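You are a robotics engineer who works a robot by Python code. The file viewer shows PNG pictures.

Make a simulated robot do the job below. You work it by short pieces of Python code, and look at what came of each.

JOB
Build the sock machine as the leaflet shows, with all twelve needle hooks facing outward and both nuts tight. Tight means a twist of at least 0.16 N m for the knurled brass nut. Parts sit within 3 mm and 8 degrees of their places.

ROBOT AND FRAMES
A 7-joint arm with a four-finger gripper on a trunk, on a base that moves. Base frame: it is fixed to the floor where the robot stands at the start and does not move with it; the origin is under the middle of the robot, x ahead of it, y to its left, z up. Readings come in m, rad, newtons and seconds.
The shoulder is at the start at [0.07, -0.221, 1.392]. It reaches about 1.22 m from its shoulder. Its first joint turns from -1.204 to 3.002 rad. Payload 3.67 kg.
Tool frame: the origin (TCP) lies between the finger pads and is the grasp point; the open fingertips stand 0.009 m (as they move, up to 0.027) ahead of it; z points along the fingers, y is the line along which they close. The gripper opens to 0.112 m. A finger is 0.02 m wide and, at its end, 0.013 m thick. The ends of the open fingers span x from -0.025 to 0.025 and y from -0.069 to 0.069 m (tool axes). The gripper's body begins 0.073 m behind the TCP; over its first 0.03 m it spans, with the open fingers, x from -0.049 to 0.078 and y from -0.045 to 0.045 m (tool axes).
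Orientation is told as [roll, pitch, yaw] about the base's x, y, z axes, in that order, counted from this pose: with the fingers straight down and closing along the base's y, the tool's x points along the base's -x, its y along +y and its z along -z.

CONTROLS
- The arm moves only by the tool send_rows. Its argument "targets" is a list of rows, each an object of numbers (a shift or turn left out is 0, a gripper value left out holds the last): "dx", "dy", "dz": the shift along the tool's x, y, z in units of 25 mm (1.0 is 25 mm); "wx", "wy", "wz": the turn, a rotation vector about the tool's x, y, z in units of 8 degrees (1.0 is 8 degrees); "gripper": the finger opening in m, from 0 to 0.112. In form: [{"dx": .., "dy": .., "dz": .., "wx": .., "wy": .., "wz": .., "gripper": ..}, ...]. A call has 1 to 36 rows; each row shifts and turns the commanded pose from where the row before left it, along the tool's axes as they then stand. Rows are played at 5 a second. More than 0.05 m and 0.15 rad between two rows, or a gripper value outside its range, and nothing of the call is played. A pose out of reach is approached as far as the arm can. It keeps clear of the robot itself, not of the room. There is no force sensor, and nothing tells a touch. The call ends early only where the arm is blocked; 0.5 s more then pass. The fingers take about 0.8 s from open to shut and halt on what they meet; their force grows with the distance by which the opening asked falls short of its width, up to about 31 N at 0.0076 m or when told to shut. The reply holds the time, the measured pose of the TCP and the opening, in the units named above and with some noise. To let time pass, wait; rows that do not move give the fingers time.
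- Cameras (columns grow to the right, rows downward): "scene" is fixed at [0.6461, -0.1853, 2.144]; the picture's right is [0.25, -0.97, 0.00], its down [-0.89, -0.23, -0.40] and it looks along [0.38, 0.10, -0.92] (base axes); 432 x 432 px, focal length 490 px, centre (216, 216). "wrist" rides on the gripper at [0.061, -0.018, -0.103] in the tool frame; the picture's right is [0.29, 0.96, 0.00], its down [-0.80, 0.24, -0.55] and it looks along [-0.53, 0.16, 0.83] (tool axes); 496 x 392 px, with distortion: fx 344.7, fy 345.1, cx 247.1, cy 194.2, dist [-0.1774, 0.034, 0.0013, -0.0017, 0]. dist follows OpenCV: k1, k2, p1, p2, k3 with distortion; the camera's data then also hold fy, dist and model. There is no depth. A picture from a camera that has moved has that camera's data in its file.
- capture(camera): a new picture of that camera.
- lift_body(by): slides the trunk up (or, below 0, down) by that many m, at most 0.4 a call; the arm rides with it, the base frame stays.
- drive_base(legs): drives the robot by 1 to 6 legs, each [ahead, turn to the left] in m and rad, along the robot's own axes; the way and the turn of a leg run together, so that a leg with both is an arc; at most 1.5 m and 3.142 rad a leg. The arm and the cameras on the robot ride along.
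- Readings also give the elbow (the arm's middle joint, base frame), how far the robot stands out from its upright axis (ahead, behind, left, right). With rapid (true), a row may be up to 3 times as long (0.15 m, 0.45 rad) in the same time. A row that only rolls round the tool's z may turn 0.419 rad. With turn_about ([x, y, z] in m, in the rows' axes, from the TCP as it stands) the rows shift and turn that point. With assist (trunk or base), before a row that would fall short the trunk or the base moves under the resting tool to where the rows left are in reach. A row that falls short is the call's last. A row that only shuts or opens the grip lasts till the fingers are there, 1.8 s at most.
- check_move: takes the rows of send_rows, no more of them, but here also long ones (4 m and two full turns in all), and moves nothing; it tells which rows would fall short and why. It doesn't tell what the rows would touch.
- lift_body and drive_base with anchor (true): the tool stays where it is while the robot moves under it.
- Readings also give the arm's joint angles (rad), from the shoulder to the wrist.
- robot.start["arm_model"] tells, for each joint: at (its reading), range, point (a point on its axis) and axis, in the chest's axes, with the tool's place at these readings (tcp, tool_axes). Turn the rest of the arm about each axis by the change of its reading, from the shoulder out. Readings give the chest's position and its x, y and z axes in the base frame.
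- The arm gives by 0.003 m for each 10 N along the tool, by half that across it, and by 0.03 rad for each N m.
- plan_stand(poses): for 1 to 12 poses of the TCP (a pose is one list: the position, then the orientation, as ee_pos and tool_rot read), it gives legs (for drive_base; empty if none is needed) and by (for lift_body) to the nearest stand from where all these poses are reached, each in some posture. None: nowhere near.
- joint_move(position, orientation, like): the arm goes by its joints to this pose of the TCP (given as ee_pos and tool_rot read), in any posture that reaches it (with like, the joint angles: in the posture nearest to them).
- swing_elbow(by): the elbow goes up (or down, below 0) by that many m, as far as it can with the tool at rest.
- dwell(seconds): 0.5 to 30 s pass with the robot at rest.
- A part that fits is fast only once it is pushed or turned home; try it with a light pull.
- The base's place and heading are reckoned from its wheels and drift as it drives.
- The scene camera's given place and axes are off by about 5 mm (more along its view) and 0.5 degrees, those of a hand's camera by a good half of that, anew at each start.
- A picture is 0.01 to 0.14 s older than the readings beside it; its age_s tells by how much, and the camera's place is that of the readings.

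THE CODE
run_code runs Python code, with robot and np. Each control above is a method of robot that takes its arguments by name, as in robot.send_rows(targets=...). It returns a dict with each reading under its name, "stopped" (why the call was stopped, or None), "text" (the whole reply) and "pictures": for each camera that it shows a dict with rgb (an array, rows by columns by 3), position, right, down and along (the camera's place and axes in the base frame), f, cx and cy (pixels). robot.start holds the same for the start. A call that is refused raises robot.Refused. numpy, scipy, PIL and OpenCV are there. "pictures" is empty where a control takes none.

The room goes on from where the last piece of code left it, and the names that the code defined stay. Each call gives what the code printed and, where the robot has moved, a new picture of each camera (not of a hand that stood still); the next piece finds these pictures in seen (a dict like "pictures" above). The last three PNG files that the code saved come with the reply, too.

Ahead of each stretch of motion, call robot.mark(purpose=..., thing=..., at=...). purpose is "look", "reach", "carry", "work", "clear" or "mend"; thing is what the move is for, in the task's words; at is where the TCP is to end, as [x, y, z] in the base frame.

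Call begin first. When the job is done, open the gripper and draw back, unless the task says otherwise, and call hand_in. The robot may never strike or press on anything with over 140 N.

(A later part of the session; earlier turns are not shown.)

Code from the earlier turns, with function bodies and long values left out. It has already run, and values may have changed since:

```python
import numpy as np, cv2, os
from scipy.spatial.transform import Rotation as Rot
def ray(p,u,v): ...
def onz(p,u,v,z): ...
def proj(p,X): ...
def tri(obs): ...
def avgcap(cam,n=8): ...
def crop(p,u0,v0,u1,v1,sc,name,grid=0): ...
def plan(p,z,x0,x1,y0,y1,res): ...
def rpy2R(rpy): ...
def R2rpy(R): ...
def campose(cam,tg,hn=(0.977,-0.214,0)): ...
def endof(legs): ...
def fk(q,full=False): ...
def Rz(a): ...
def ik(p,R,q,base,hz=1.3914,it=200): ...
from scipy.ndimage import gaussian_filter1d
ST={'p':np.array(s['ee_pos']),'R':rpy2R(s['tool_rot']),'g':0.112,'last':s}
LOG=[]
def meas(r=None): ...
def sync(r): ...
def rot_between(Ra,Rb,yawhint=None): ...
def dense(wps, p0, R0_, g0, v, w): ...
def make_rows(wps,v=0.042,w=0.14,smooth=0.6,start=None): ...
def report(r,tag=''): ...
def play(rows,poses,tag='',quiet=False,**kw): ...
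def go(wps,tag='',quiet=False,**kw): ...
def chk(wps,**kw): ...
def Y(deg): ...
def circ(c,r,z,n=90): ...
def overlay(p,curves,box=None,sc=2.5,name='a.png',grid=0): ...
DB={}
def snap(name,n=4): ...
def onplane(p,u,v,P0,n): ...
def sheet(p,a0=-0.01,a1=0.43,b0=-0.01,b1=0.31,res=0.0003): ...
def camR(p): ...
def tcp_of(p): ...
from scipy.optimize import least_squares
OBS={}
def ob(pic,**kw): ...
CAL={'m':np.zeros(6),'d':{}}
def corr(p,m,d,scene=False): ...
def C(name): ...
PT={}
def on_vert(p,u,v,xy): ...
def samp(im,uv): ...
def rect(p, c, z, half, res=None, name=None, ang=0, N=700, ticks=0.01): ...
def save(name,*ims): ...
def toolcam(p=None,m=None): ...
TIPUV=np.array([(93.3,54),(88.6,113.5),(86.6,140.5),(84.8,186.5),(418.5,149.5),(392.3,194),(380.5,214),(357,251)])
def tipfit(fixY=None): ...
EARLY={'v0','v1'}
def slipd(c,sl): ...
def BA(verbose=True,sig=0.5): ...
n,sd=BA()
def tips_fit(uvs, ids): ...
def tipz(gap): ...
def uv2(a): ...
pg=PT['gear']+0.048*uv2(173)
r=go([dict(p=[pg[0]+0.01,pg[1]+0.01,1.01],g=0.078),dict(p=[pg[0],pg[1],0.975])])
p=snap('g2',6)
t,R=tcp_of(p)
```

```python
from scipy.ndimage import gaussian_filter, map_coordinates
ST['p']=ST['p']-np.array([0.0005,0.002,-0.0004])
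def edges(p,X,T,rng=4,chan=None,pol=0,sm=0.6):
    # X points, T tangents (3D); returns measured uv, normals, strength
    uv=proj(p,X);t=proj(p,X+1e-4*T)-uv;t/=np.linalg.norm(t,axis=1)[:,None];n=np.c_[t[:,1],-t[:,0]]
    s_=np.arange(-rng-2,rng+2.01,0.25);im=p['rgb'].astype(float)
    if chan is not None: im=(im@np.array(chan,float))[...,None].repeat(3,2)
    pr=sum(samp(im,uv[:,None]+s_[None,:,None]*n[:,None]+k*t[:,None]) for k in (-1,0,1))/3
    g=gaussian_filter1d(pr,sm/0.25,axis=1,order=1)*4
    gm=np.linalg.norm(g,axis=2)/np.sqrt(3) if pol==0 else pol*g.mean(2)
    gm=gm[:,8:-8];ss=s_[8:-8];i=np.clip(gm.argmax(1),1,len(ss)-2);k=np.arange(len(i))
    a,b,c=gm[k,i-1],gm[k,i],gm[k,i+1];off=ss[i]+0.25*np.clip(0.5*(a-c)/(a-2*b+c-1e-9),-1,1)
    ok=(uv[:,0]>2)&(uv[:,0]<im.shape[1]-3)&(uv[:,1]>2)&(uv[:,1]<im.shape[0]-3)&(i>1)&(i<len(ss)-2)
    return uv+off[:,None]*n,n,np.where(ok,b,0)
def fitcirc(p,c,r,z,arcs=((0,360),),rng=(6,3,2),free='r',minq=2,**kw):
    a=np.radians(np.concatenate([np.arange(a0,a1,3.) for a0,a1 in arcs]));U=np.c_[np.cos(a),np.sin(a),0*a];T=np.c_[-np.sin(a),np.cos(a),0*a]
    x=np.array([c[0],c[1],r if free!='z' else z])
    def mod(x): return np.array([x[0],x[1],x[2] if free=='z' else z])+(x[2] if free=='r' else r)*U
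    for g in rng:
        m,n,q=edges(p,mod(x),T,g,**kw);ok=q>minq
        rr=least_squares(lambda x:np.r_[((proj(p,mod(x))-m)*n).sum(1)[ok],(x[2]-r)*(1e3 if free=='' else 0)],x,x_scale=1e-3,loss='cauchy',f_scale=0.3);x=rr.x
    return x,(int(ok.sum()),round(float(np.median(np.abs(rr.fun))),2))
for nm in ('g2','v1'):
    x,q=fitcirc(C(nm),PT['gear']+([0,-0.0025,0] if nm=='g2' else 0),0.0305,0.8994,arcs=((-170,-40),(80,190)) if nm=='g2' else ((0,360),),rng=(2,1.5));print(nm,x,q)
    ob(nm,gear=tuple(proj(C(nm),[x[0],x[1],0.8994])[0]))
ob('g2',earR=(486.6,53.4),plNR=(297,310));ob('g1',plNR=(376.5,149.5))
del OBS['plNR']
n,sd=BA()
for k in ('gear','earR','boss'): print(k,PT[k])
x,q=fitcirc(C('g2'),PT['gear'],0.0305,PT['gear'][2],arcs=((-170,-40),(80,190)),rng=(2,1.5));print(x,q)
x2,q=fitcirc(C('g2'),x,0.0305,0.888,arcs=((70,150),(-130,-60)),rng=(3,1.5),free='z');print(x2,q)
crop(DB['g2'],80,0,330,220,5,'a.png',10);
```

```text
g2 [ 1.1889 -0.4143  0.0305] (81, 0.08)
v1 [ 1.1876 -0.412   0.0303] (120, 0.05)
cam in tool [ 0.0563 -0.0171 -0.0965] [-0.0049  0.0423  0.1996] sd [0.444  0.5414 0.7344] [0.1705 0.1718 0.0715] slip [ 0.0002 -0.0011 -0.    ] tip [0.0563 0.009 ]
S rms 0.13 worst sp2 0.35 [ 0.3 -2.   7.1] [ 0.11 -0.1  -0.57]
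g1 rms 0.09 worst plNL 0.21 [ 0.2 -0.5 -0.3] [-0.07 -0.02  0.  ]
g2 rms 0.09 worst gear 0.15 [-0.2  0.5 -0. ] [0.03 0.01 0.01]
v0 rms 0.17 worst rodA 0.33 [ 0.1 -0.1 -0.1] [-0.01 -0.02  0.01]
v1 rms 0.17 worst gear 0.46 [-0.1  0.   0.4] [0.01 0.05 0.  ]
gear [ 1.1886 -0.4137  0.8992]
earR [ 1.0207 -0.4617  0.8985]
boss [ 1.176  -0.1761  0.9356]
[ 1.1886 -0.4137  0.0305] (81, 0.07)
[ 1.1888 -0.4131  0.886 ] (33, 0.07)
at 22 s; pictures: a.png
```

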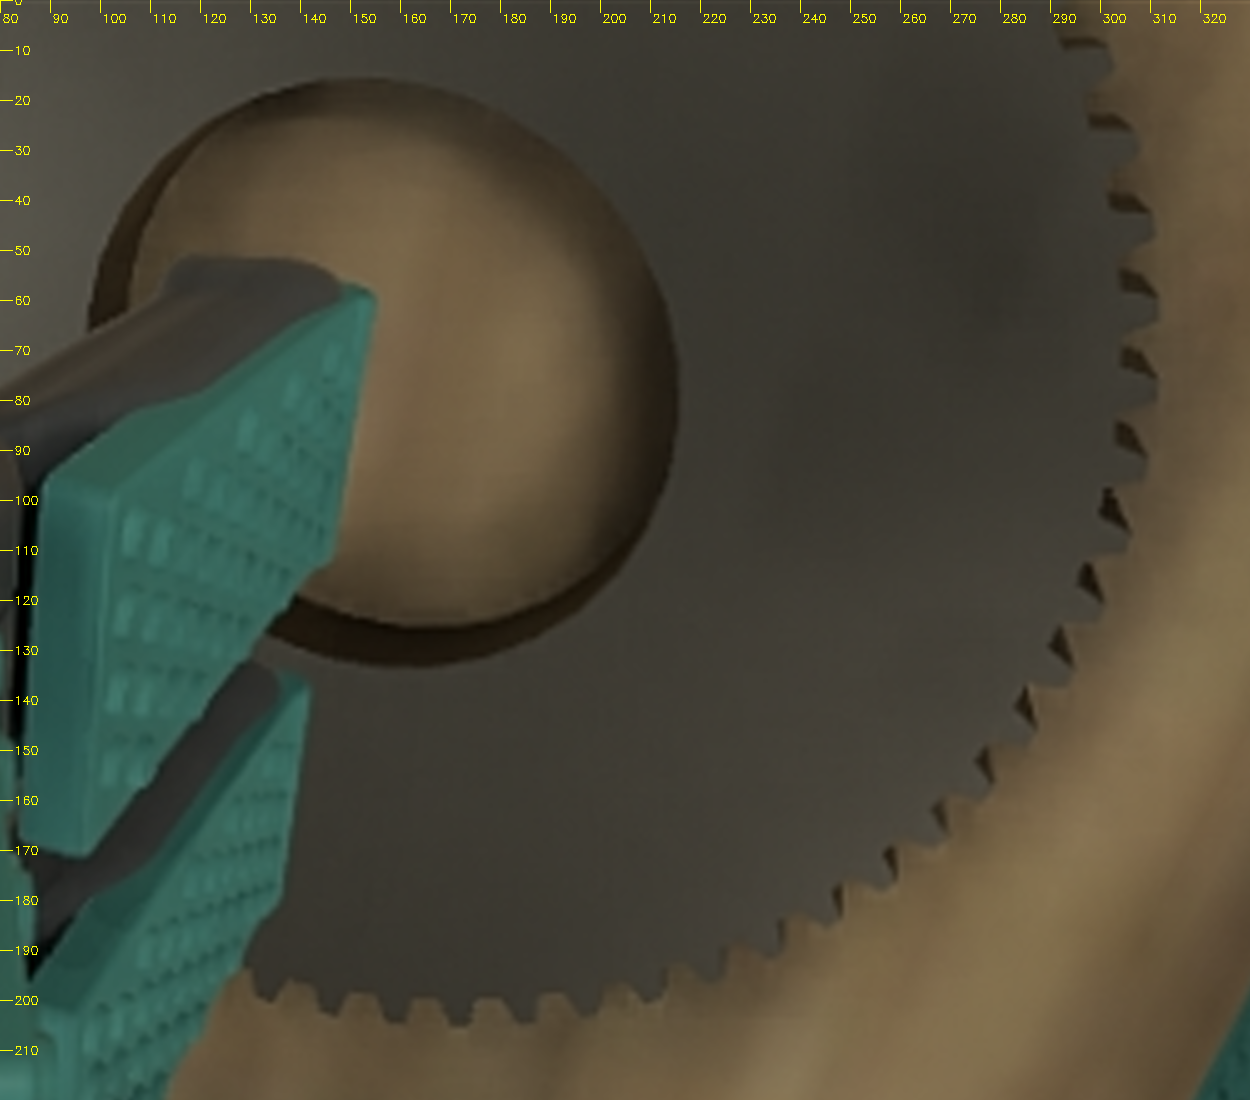

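```python
def tool_of(name):
    c=C(name);tc=toolcam();R=camR(c)@camR(tc).T;return c['position']-R@tc['position'],R
print(tips_fit([(155,58.5),(146.5,112),(142,137),(136.5,183)],[0,1,2,3]),tipz(0.0788))
t,R=tool_of('g2');off=t-DB['g2']['cmd'][0];print('off',off*1e3,np.degrees(rot_between(DB['g2']['cmd'][1],R)))
pg=PT['gear']+0.048*uv2(173);pg[2]=PT['gear'][2]-0.0065+tipz(0.0613)
r=go([dict(p=pg-off*0.7,v=0.018)],smooth=0.6)
r=go([dict(g=0.05,n=2),dict(n=1)],smooth=0);p=snap('g3',4)
t,R=tcp_of(p);print((t-ST['p'])*1e3)
```

```text
(array([0.0394, 0.0206]), array([ 0.4,  0.6, -0.4,  1.2,  0.3,  0.5, -0.6, -1.8])) 0.021370322171463948
off [ 0.1852 -1.5268  0.4201] [0.1137 0.1029 0.1218]
 t=23.9 pos [ 1.1418 -0.4035  0.9238] rpy° [-0.06  0.06 83.25] gap 0.077 err mm [1.  3.2 6.6] rot° [-0.06 -0.05  0.25] q [ 2.32  0.82 -0.57  1.81 -0.08 -0.24 -1.83]  
 t=25.4 pos [ 1.1396 -0.404   0.9265] rpy° [-0.06  0.06 83.31] gap 0.0516 err mm [-1.2  2.7  9.3] rot° [-0.06 -0.05  0.31] q [ 2.33  0.82 -0.58  1.81 -0.08 -0.25 -1.84]  
[ 0.6904  2.2476 10.1478]
at 25 s; pictures: scene, wrist
```

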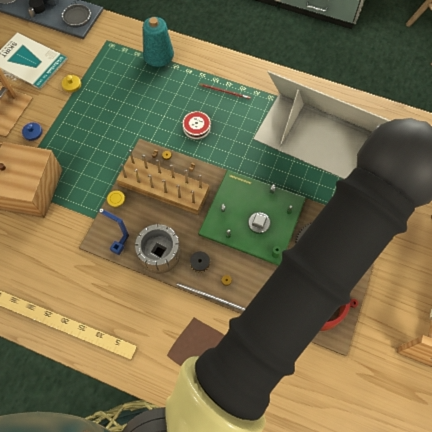

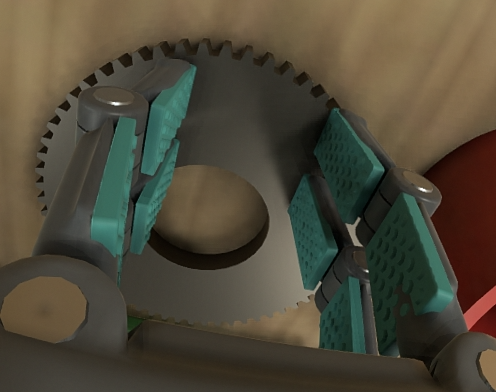

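```python
for tag,p_,R_,r in LOG[-3:]: print(r['time_s'],r['chest position'],r['chest axes'][2],r['ee_pos'],r['stopped'])
c=C('g3');g0=onz(c,208,214,0.8992);print(g0)
x,q=fitcirc(c,g0,0.0305,0.8992,arcs=((-110,-30),(70,200),(200,250)),rng=(6,3,1.5));print(x,q)
t,R=tool_of('g3');print(t,R.T@(np.r_[x[:2],0.8992]-t))
save('a.png',overlay(c,[circ(x,0.0305,0.8992),circ(x,0.079,0.8992),circ(PT['gear'],0.0305,0.8992)],name=None,grid=50))
S=avgcap('scene',4)
```

```text
21.8 [0.4088, 0.0303, 1.3928] [0.0007, -0.0007, 1.0] [1.1401, -0.4079, 0.9771] None
23.9 [0.4087, 0.0298, 1.3919] [-0.0003, 0.0002, 1.0] [1.1418, -0.4035, 0.9238] None
25.4 [0.4068, 0.0305, 1.3929] [-0.0012, 0.0003, 1.0] [1.1396, -0.404, 0.9265] None
[ 1.1528 -0.3672  0.8992]
[ 1.1548 -0.3617  0.0306] (81, 0.07)
[ 1.1415 -0.4045  0.9273] [-0.0441 -0.0082  0.0281]
at 25 s; pictures: a.png
```

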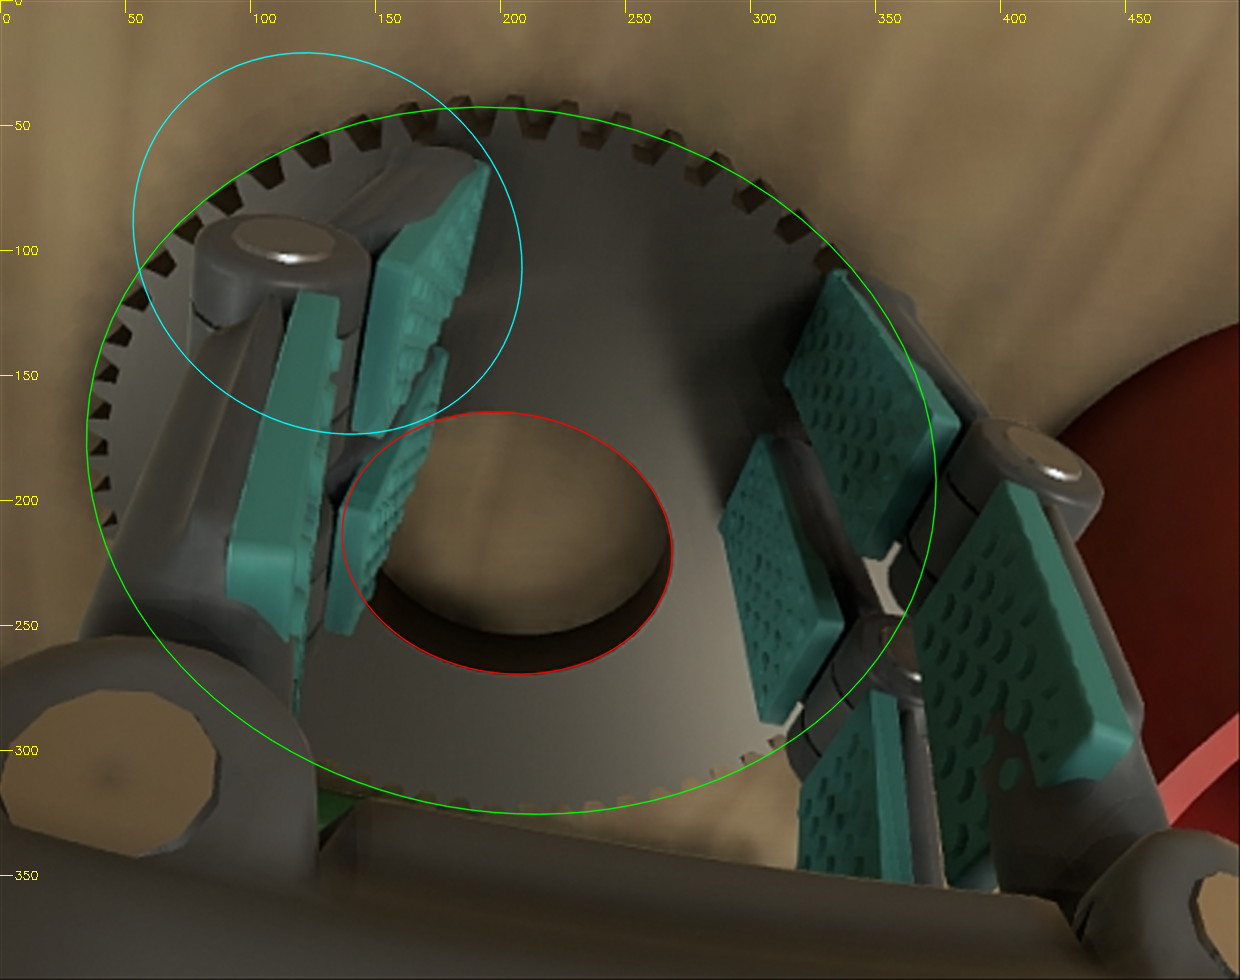

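```python
G=np.array([1.1548,-0.3617,0.8992]);OBS.pop('gear',None)
pg=G+0.048*uv2(-7);pg[2]=G[2]-0.0065+tipz(0.0613)
robot.mark(purpose='mend',thing='big gear',at=[float(x) for x in pg])
p0=ST['p'].copy()
r=go([dict(p=p0+[0,0,0.033],v=0.025),dict(p=[pg[0],pg[1],0.95],g=0.08,v=0.03),dict(p=[pg[0],pg[1],0.935],v=0.015)]);p=snap('g4',4)
t,R=tool_of('g4');print((t-ST['p'])*1e3)
c=C('g4');x,q=fitcirc(c,G,0.0305,0.8992,arcs=((-110,110),),rng=(8,3,1.5));print(x,q,R.T@(np.r_[x[:2],0.8992]-t))
save('a.png',overlay(c,[circ(x,0.0305,0.8992),circ(x,0.079,0.8992)],name=None,sc=2))
```

```text
t=27.9 pos [ 1.2043 -0.3678  0.9344] rpy° [ 0.17 -0.17 83.25] gap 0.0799 err mm [ 1.9 -0.3 -0.6] rot° [0.19 0.15 0.25] q [ 2.25  0.75 -0.49  1.72 -0.04 -0.33 -1.78]  
[ 2.3233  1.0602 -1.852 ]
[ 1.155  -0.3618  0.0304] (64, 0.1) [0.0014 0.0499 0.034 ]
at 28 s; pictures: scene, wrist, a.png
```

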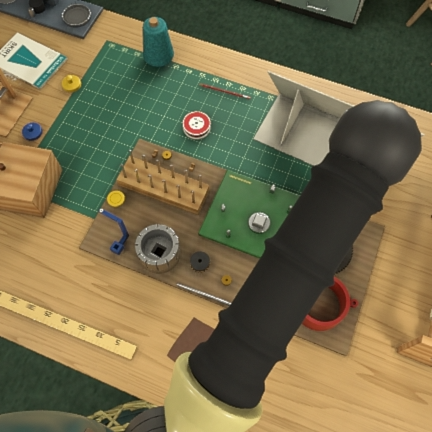

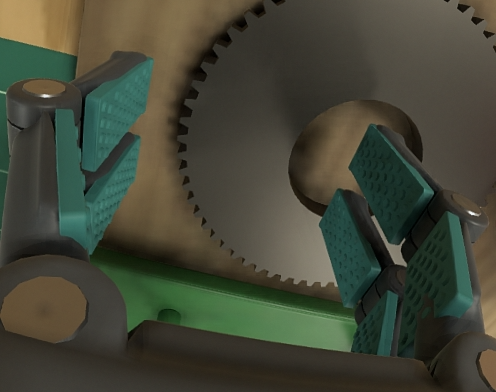

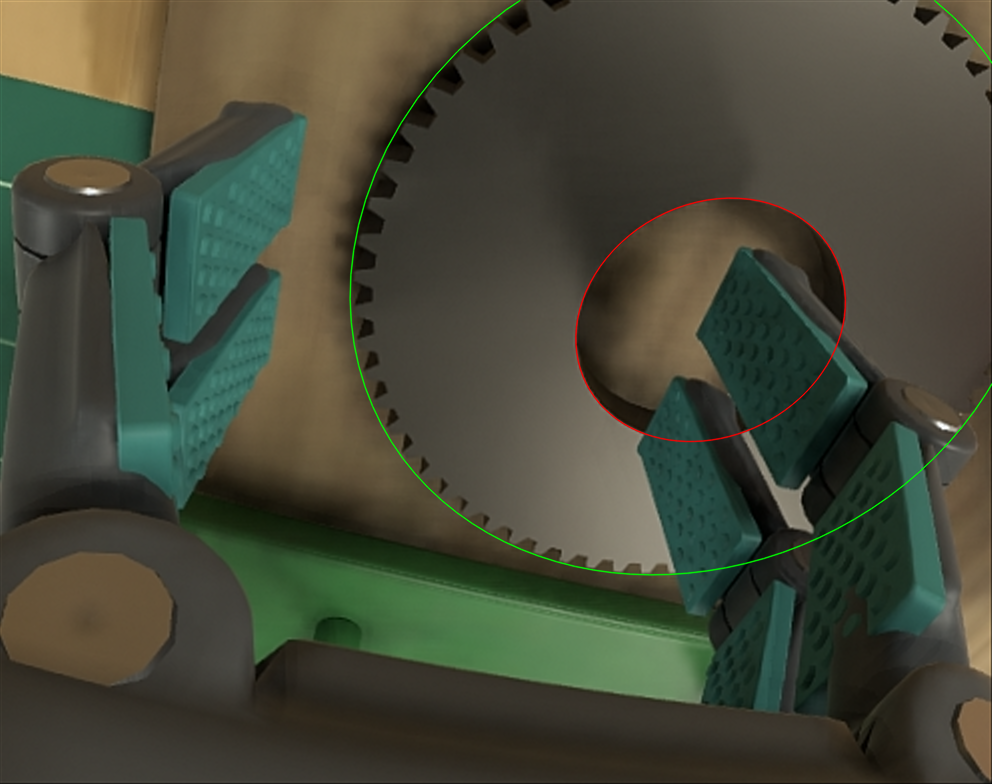

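```python
def now(name=None,n=2):
    name=name or 'tmp';snap(name,n);CAL['d'].pop(name,None);CAL['e'].pop(name,None);return tool_of(name)
d=R@np.array([0.0014,0.0019,0.0158]);goal=t+d
r=go([dict(p=ST['p']+d,v=0.01)],smooth=0.5)
t,R=now('g5');print('to goal',(goal-t)*1e3)
c=C('g5');x,q=fitcirc(c,G,0.0305,0.8992,arcs=((-110,60),),rng=(5,3,1.5));print(x,q,R.T@(np.r_[x[:2],0.8992]-t))
if abs(goal[2]-t[2])<0.002 and np.linalg.norm(x[:2]-G[:2])<0.003:
    r=go([dict(g=0.05,n=2),dict(n=1)],smooth=0);t,R=now('g6');print((goal-t)*1e3)
```

```text
t=29.0 pos [ 1.1997 -0.3669  0.9194] rpy° [ 0.06 -0.11 83.37] gap 0.0799 err mm [-0.7  1.8  0.2] rot° [0.12 0.04 0.37] q [ 2.22  0.77 -0.47  1.71 -0.05 -0.31 -1.78]  
to goal [ 1.664  -0.957  -1.6559]
[ 1.1542 -0.3616  0.0306] (56, 0.1) [0.0007 0.0471 0.0199]
 t=30.2 pos [ 1.2001 -0.367   0.9199] rpy° [ 0.17 -0.11 83.37] gap 0.0567 err mm [-0.3  1.7  0.7] rot° [0.13 0.16 0.37] q [ 2.22  0.76 -0.47  1.71 -0.05 -0.32 -1.78]  
[ 1.6962 -1.1768 -2.3419]
at 30 s; pictures: scene, wrist
```

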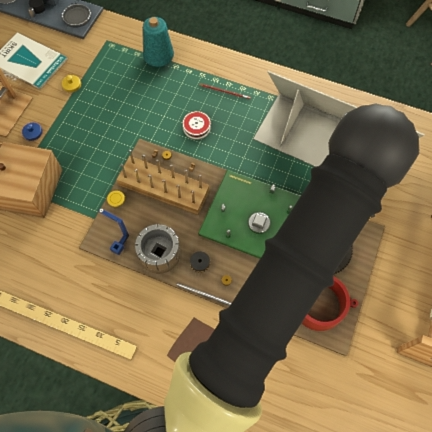

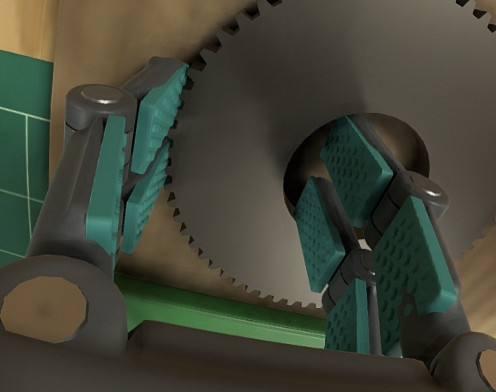

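```python
O=PT['boss'].copy()
robot.mark(purpose='carry',thing='big gear',at=[float(O[0]+0.048*np.cos(np.radians(37))),float(O[1]+0.048*np.sin(np.radians(37))),0.962])
r=go([dict(p=ST['p']+[0,0,0.012],g=0.045,v=0.008),dict(p=ST['p']+[0,0.005,0.075],v=0.025)]);t,R=now('g7',4);print((t-ST['p'])*1e3,r['chest axes'][2])
def fitcirc3(p,c,r,arcs,rng=(6,3,2),minq=2,tilt=True,**kw):
    a=np.radians(np.concatenate([np.arange(a0,a1,3.) for a0,a1 in arcs]));U=np.c_[np.cos(a),np.sin(a),0*a];T=np.c_[-np.sin(a),np.cos(a),0*a]
    x=np.r_[c,0,0][:5]
    def mod(x): return x[:3]+r*Rot.from_rotvec([x[3],x[4],0]).apply(U)
    for g in rng:
        m,n,q=edges(p,mod(x),T,g,**kw);ok=q>minq
        rr=least_squares(lambda x:np.r_[((proj(p,mod(x))-m)*n).sum(1)[ok],x[3:]*(1 if tilt else 1e4)],x,x_scale=1e-3,loss='cauchy',f_scale=0.3);x=rr.x
    return x,(int(ok.sum()),round(float(np.median(np.abs(rr.fun))),2))
tc=toolcam(DB['g7'])
save('a.png',overlay(tc,[circ((0.0007,0.0471),0.0305,0.0205),circ((0.0007,0.0471),0.0775,0.0205)],name=None,sc=2))
```

```text
t=32.8 pos [ 1.1983 -0.3599  0.9966] rpy° [-0.29  0.06 83.19] gap 0.0567 err mm [-2.1  3.8  2.4] rot° [-0.09 -0.28  0.19] q [ 2.37  0.68 -0.57  1.78 -0.02 -0.37 -1.79]  
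[-0.2934  3.9705  1.2871] [0.0004, 0.0001, 1.0]
at 33 s; pictures: scene, wrist, a.png
```

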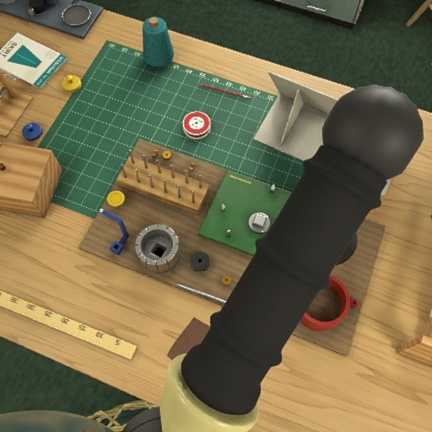

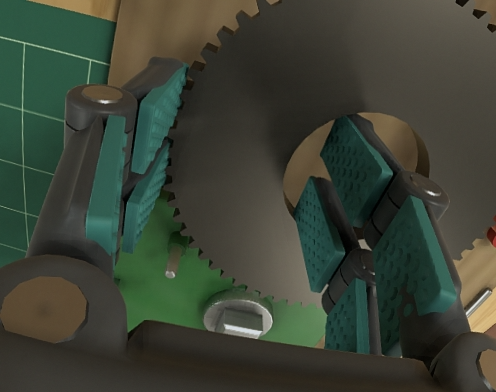

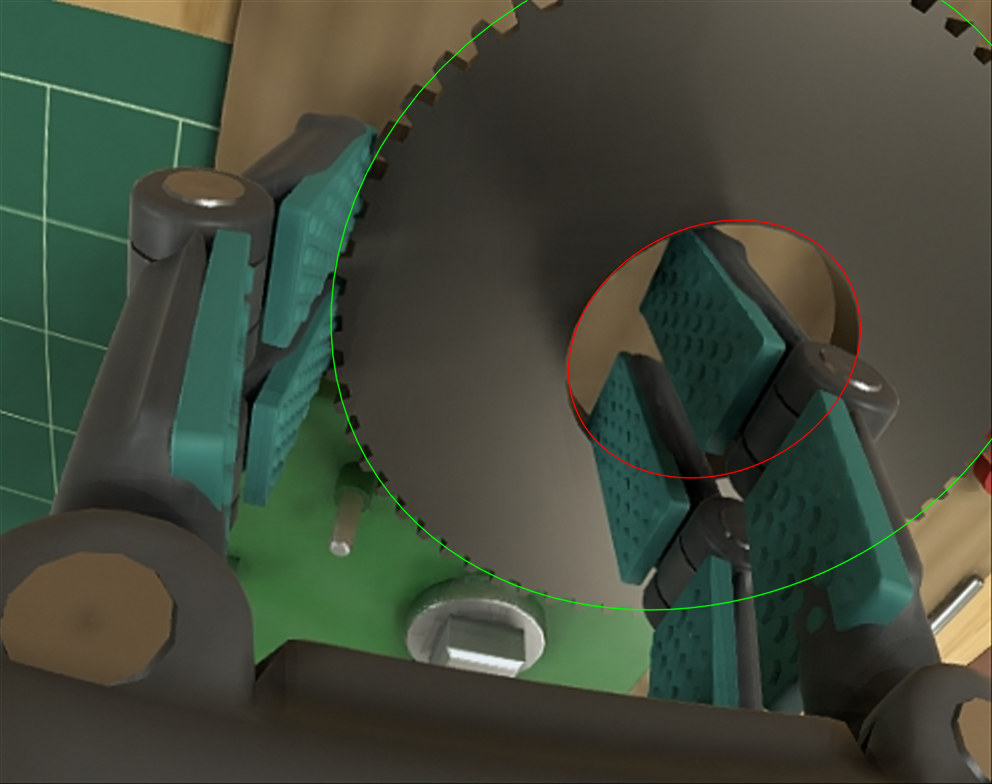

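```python
for nm in ('g6','g7'):
    tc=toolcam(DB[nm])
    for tilt in (False,True):
        x,q=fitcirc3(tc,[0.0007,0.0471,0.0205],0.0305,((-125,-45),(-25,95)),rng=(4,2,1.5),tilt=tilt);print(nm,x*1e3,q)
for nm in ('g1','v1'):
    c=C(nm)
    x,q=fitcirc(c,O,0.0298,0.9156,arcs=((-25,25),(140,200)) if nm=='g1' else ((40,120),(230,310)),rng=(2,1.5),free='r');print(nm,x,q)
save('a.png',rect(C('g1'),O,0.9156,0.04,N=640,ang=np.radians(-8.3)),rect(C('g1'),O,O[2],0.04,N=640,ang=np.radians(-8.3)))
```

```text
g6 [-0.0403 46.6937 19.6617 -0.      0.    ] (60, 0.1)
g6 [-0.0434 46.6991 19.6775 -0.4283  0.5511] (60, 0.1)
g7 [ 0.0204 46.6053 19.596  -0.0001 -0.    ] (59, 0.1)
g7 [-0.0135 46.6374 19.6255 -2.5055 -2.3221] (59, 0.09)
g1 [ 1.1762 -0.1744  0.0291] (37, 0.1)
v1 [ 1.1748 -0.176   0.0293] (54, 0.09)
at 33 s; pictures: a.png
```

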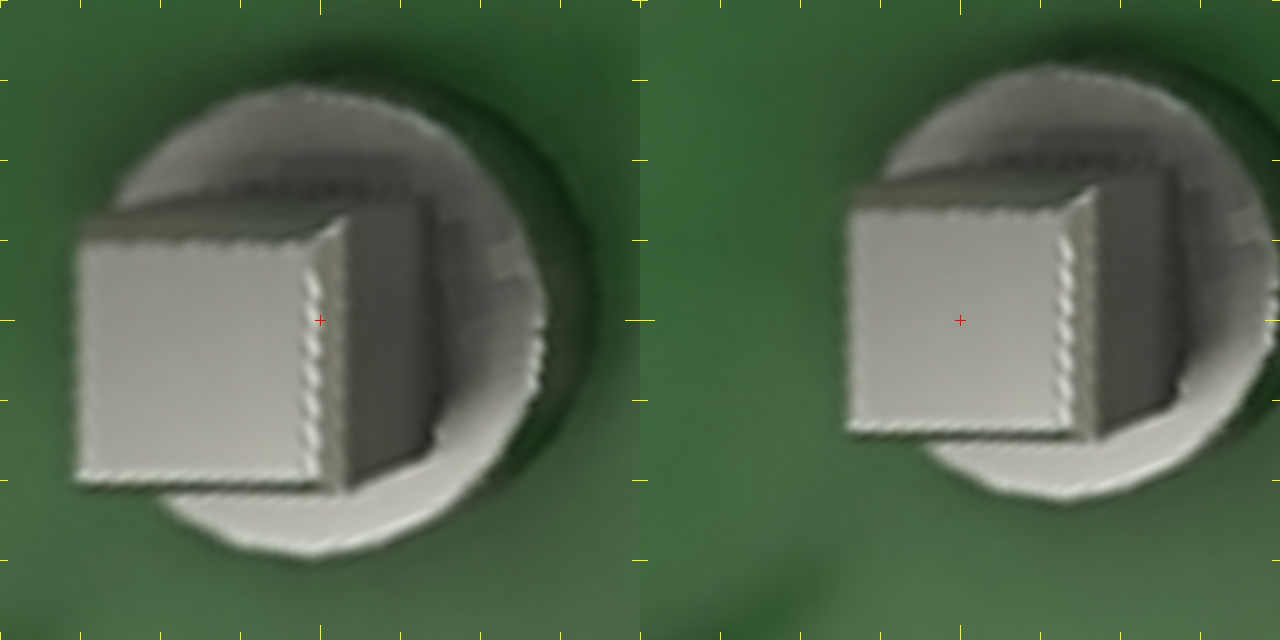

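```python
GH=np.array([0,0.0466,0.0196]);Rg=Y(127)
pp=O-Rg@GH;pp[2]=0.975
OFF=np.array([0.0,0.0018,0.0005])
r=go([dict(p=np.r_[pp[:2],0.997]-OFF,R=Rg,v=0.032),dict(p=pp-OFF,v=0.012)]);t,R=now('g8',4);print((t-ST['p'])*1e3,'gear ctr err',(t+R@GH-O)*1e3,np.degrees(rot_between(Rg,R)))
overlay(C('g8'),[PT[k] for k in ('cstud','postA','pstud','postB','sock','plFR','plNL')],grid=50);
```

```text
t=36.0 pos [ 1.2136 -0.1499  0.974 ] rpy° [ -0.17  -0.17 127.02] gap 0.0567 err mm [ 0.4 -0.1 -0.5] rot° [ 0.24 -0.03  0.02] q [ 2.23  0.5  -0.27  1.84 -0.23 -0.31 -2.05]  
[ 1.1596 -0.6679 -0.3982] gear ctr err [ 1.1514 -2.4006 18.8262] [0.2338 0.052  0.0197]
at 36 s; pictures: scene, wrist, a.png
```

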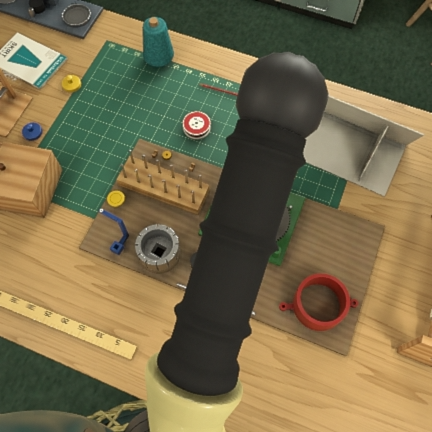

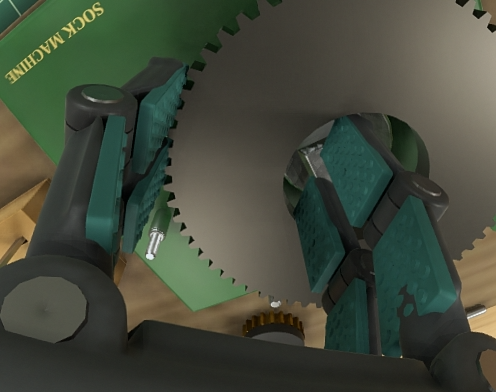

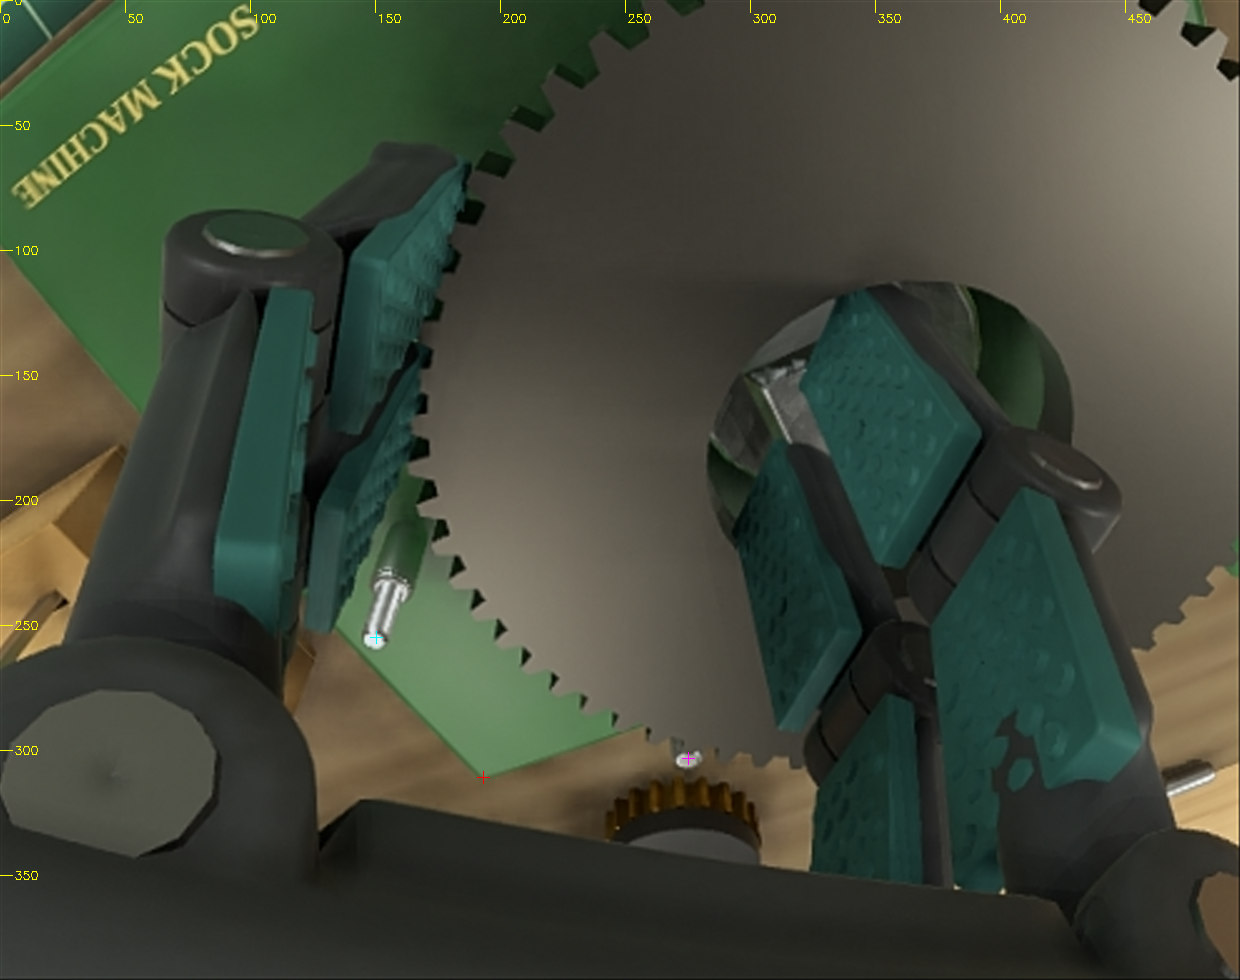

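```python
HIST=[]
def step(d,name=None,v=0.01,R=None,smooth=0.5,n=2,g=None,quiet=True):
    wp=dict(p=ST['p']+np.array(d,float),v=v)
    if R is not None: wp['R']=R
    if g is not None: wp['g']=g
    r=go([wp],smooth=smooth,quiet=quiet);t,Rr=now(name,n)
    HIST.append((ST['p'].copy(),t.copy(),np.array(r['joint angles'])));return t,Rr
e=t+R@GH-O
t,R=step([-e[0],-e[1],0.9625-t[2]],'g9',v=0.007)
print('err',(t-ST['p'])*1e3,'gear ctr err',(t+R@GH-O)*1e3,t,np.degrees(rot_between(Rg,R)),ST['last']['time_s'])
overlay(C('g9'),[PT[k] for k in ('cstud','postA','pstud','postB','sock','plFR','plNL')]+[circ(O,0.0292,0.918)],box=(130,90,450,330),sc=3.5,grid=20);
```

```text
err [ 0.6955  0.764  -0.4117] gear ctr err [-0.5641  1.404   7.4413] [ 1.2128 -0.1467  0.9625] [-0.0898  0.1631 -0.1076] 37.0
at 37 s; pictures: scene, wrist, a.png
```

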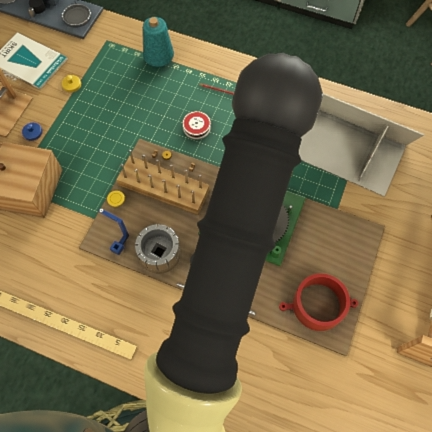

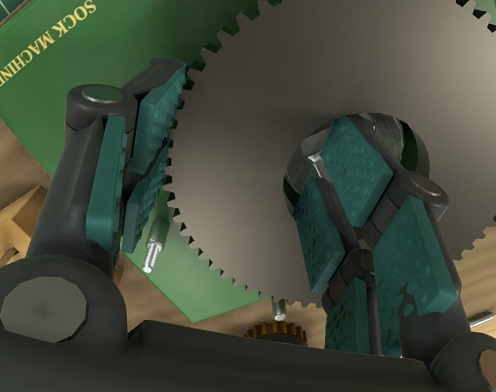

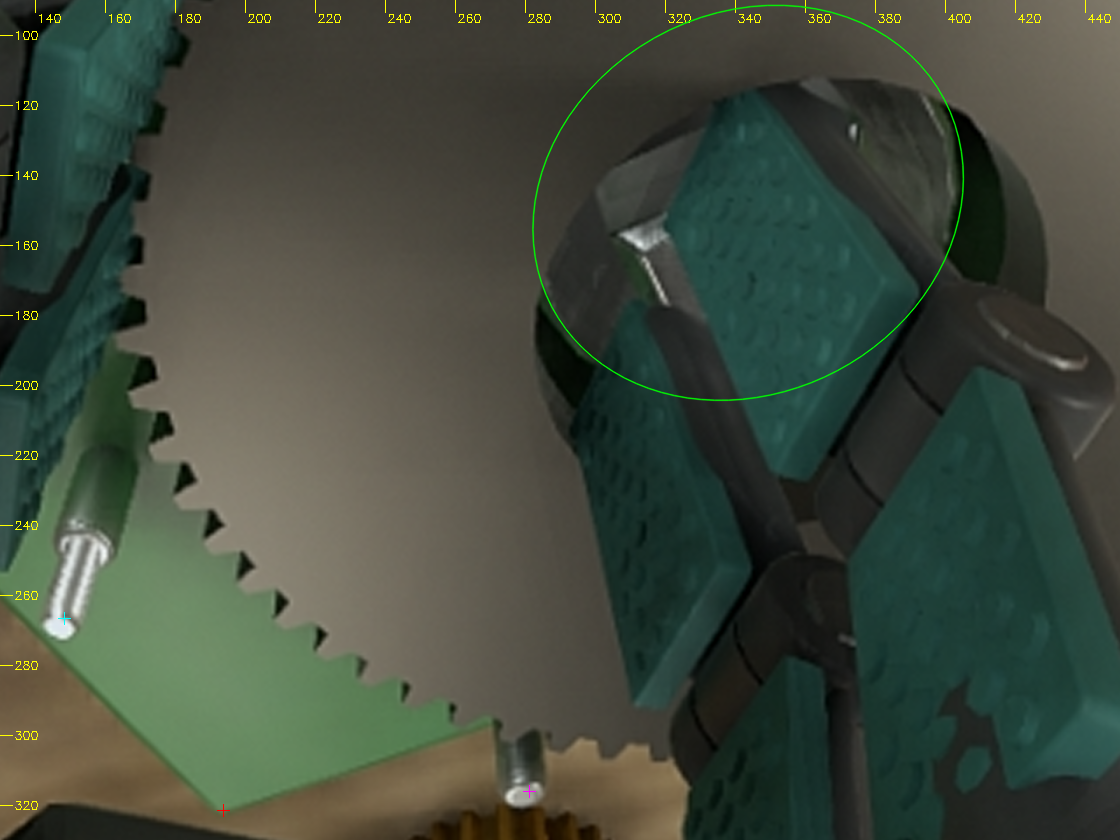

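```python
ob('g9',pstud=(146.8,269.2),postB=(279.4,316.7),plNL=(193.6,321.8))
ob('g8',pstud=(149.8,255.8),postB=(274.9,303.9),plNL=(193.6,311.4))
n,sd=BA();O=PT['boss'].copy();print(O,PT['pstud'],PT['postB'],PT['postA'],(PT['postA']+PT['postB'])/2)
for nm in ('g8','g9'):
    t,R=tool_of(nm);print(nm,(t-DB[nm]['cmd'][0])*1e3,(t+R@GH-O)*1e3,DB[nm]['age_s'])
x,q=fitcirc(C('g9'),O,0.0292,0.918,arcs=((35,60),(185,235)),rng=(3,1.5),free='');print(x,q)
```

```text
cam in tool [ 0.0564 -0.0171 -0.0964] [-0.0698  0.0039  0.1911] sd [0.4275 0.5109 0.7297] [0.1502 0.165  0.0709] slip [-0.0001 -0.0012  0.0006] tip [0.0563 0.009 ]
S rms 0.13 worst sp2 0.35 [-0.7 -2.2  7.7] [ 0.15 -0.11 -0.54]
g1 rms 0.17 worst plNL 0.39 [-0.1 -0.2 -0.2] [-0.05 -0.    0.03]
g2 rms 0.08 worst earR 0.11 [-0.   0.3  0. ] [ 0.02  0.   -0.01]
g8 rms 0.15 worst pstud 0.26 [-0.   0.3 -0. ] [ 0.01 -0.01 -0.01]
g9 rms 0.23 worst pstud 0.42 [ 0.1 -0.3 -0. ] [-0.01  0.02 -0.01]
v0 rms 0.18 worst rodA 0.31 [ 0.  -0.1 -0.1] [-0.01 -0.01  0.01]
v1 rms 0.16 worst boss 0.44 [-0.   0.   0.4] [0.01 0.04 0.01]
[ 1.1756 -0.1753  0.9355] [ 1.1912 -0.0701  0.9415] [ 1.1208 -0.1016  0.9416] [ 1.2303 -0.2493  0.9418] [ 1.1756 -0.1754  0.9417]
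g8 [ 1.1487 -0.3863 -0.4241] [ 1.5514 -2.9164 18.9285] 0.034
g9 [ 0.7733  0.4417 -0.4244] [-0.0863  0.2779  7.5867] 0.031
[ 1.1756 -0.175   0.0292] (8, 0.24)
at 37 s; pictures: none, as the robot has not moved
```

```python
robot.mark(purpose='clear',thing='big gear',at=[1.2,-0.14,1.03])
ST['g']=0.074
r=robot.send_rows(targets=[dict(gripper=0.074),dict(gripper=0.074)]);ST['last']=r;report(r)
t,R=now('g10',3)
c=C('g10');x,q=fitcirc3(c,[O[0],O[1],0.918],0.0305,((-60,60),(170,300)),rng=(5,3,1.5));print(x,q)
overlay(c,[circ(O,0.0305,0.918),circ(O,0.078,0.918)],sc=2);
```

```text
t=37.8 pos [ 1.211  -0.1478  0.9613] rpy° [  0.17   0.   126.97] gap 0.0747 err mm [-1.1 -0.4 -1.6] rot° [-0.1   0.14 -0.03] q [ 2.21  0.5  -0.26  1.83 -0.23 -0.3  -2.04]  
[ 1.1725 -0.1758  0.9144  0.0205  0.0076] (58, 0.12)
at 38 s; pictures: scene, wrist, a.png
```

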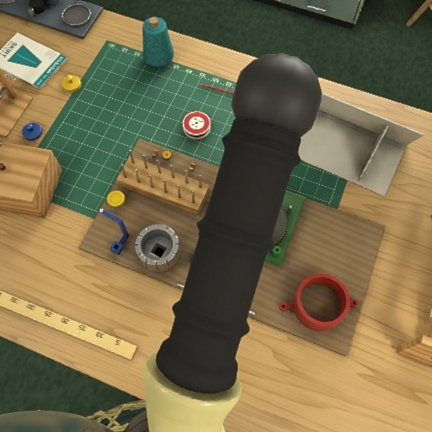

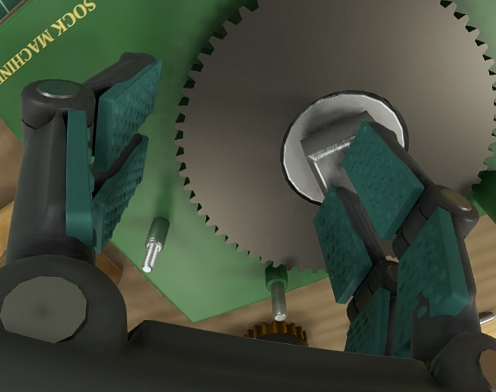

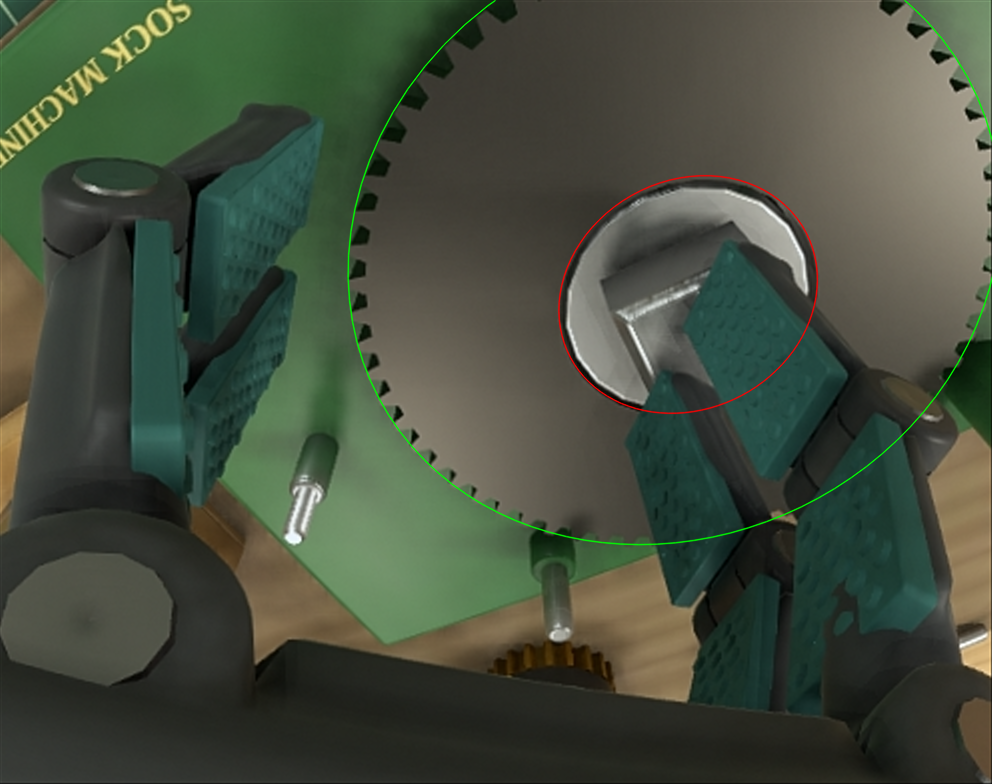

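```python
CY=PT['cyl'].copy();pg=CY+0.0448*uv2(30)
robot.mark(purpose='reach',thing='needle cylinder',at=[float(pg[0]),float(pg[1]),0.967])
p0=ST['p'].copy()
r=go([dict(p=p0+[-0.005,0.01,0.085]),dict(p=[pg[0],pg[1]-0.02,1.05],R=Y(120),g=0.046),dict(p=[pg[0],pg[1],1.005],v=0.02)]);t,R=now('c1',4);print((t-ST['p'])*1e3)
c=C('c1');x,q=fitcirc(c,CY,0.042,CY[2],arcs=((-120,20),(40,90)),rng=(8,3,1.5));print(x,q)
overlay(c,[circ(x,0.042,CY[2]),circ(x,0.056,CY[2])],grid=50);
```

```text
t=41.6 pos [1.0727 0.0908 1.0046] rpy° [  0.23   0.17 120.26] gap 0.0466 err mm [-0.1  1.1 -0.4] rot° [-0.26  0.11  0.26] q [ 2.26  0.06 -0.05  2.09 -0.02 -0.18 -1.65]  
[-0.8331  1.2687 -0.6578]
[1.0302 0.0685 0.0426] (58, 0.09)
at 42 s; pictures: scene, wrist, a.png
```

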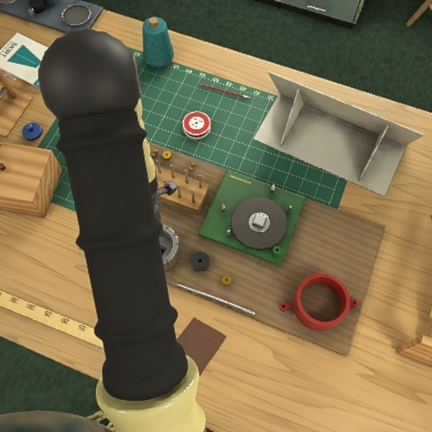

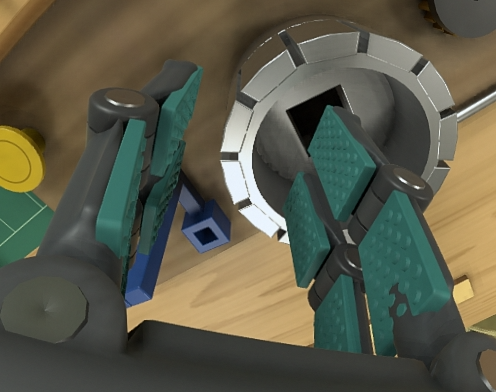

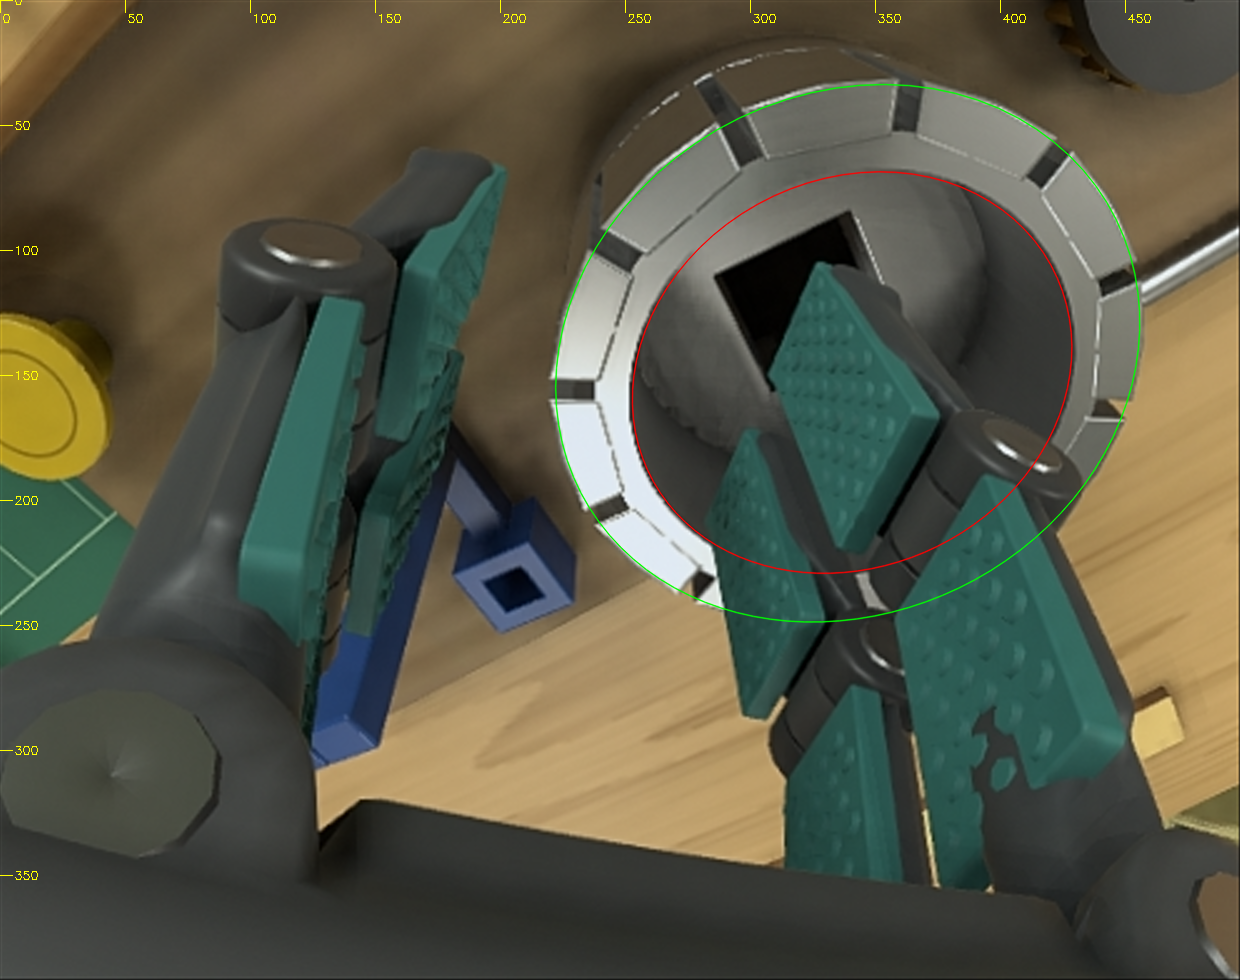

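```python
def fitcirc_mv(views,c,r,rng=(6,3,1.5),minq=2,fixr=False,**kw):
    x=np.r_[c,r];Us=[]
    for p,arcs in views:
        a=np.radians(np.concatenate([np.arange(a0,a1,3.) for a0,a1 in arcs]));Us.append((p,np.c_[np.cos(a),np.sin(a),0*a],np.c_[-np.sin(a),np.cos(a),0*a]))
    for g in rng:
        E=[edges(p,x[:3]+x[3]*U,T,g,**kw) for p,U,T in Us]
        def f(x): return np.r_[np.concatenate([((proj(p,x[:3]+x[3]*U)-m)*n).sum(1)[q>minq] for (p,U,T),(m,n,q) in zip(Us,E)]),(x[3]-r)*(1e6 if fixr else 0)]
        rr=least_squares(f,x,x_scale=1e-3,loss='cauchy',f_scale=0.3);x=rr.x
    return x,(len(rr.fun),round(float(np.median(np.abs(rr.fun))),2))
for nm,arcs in (('v0',((0,360),)),('v1',((0,360),)),('c1',((-120,20),(40,90)))):
    print(nm,[fitcirc(C(nm),[1.0325,0.067],0.042,z,arcs=arcs,rng=(4,2,1.5))[0] for z in (0.9613,0.967)])
x,q=fitcirc_mv([(C('v0'),((0,360),)),(C('v1'),((0,360),)),(C('c1'),((-120,20),(40,90)))],[1.033,0.067,0.965],0.042,rng=(4,2,1.5));print(x,q);CY=x[:3];RB=x[3]
OBS.pop('cyl',None)
save('a.png',rect(C('c1'),CY,CY[2],0.065,N=1040))
```

```text
v0 [array([1.0322, 0.0693, 0.0419]), array([1.0337, 0.0668, 0.0413])]
v1 [array([1.0308, 0.0699, 0.0417]), array([1.0364, 0.0658, 0.0411])]
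c1 [array([1.0306, 0.0685, 0.0424]), array([1.034 , 0.0678, 0.0407])]
[1.0325 0.0683 0.9634 0.0415] (274, 0.14)
at 42 s; pictures: a.png
```

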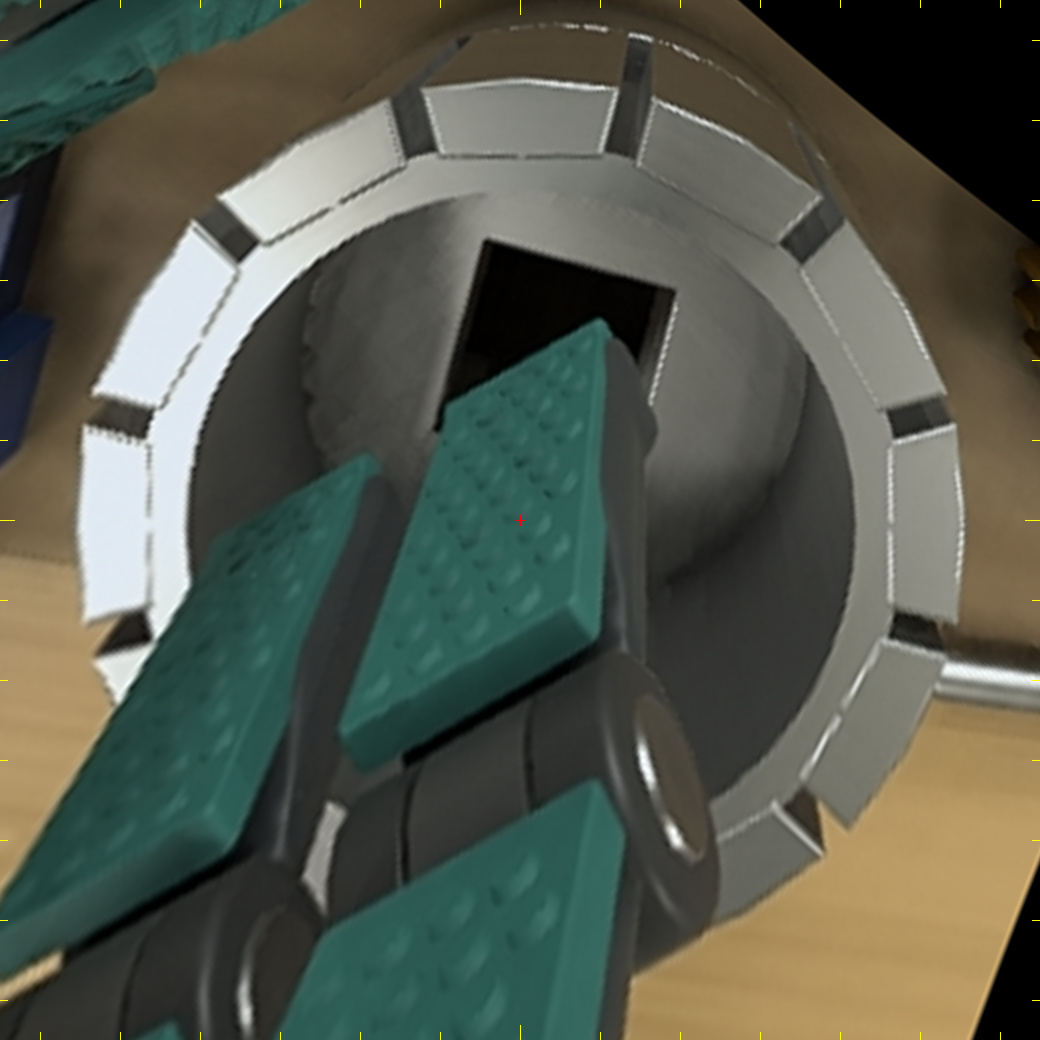

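```python
goal=CY+0.0442*uv2(30);goal[2]=CY[2]-0.018+tipz(0.022)
t,R=step(goal-t,'c2',v=0.014);print((goal-t)*1e3)
x,q=fitcirc(C('c2'),CY,RB,CY[2],arcs=((-120,20),),rng=(6,3,1.5),free='');print(x,q)
if abs(goal[2]-t[2])<0.003 and np.linalg.norm(x[:2]-CY[:2])<0.003:
    r=go([dict(g=0.008,n=2),dict(n=1)],smooth=0);t,R=now('c3');print((goal-t)*1e3)
```

```text
[-0.3331  0.519   0.019 ]
[1.0324 0.0675 0.0415] (41, 0.28)
 t=44.2 pos [1.0697 0.09   0.9717] rpy° [ -0.11   0.29 120.03] gap 0.0213 err mm [-1.9  0.9 -1.3] rot° [-0.19 -0.24  0.03] q [ 2.2   0.07 -0.05  2.07 -0.03 -0.12 -1.64]  
[0.6806 0.5384 0.769 ]
at 44 s; pictures: scene, wrist
```

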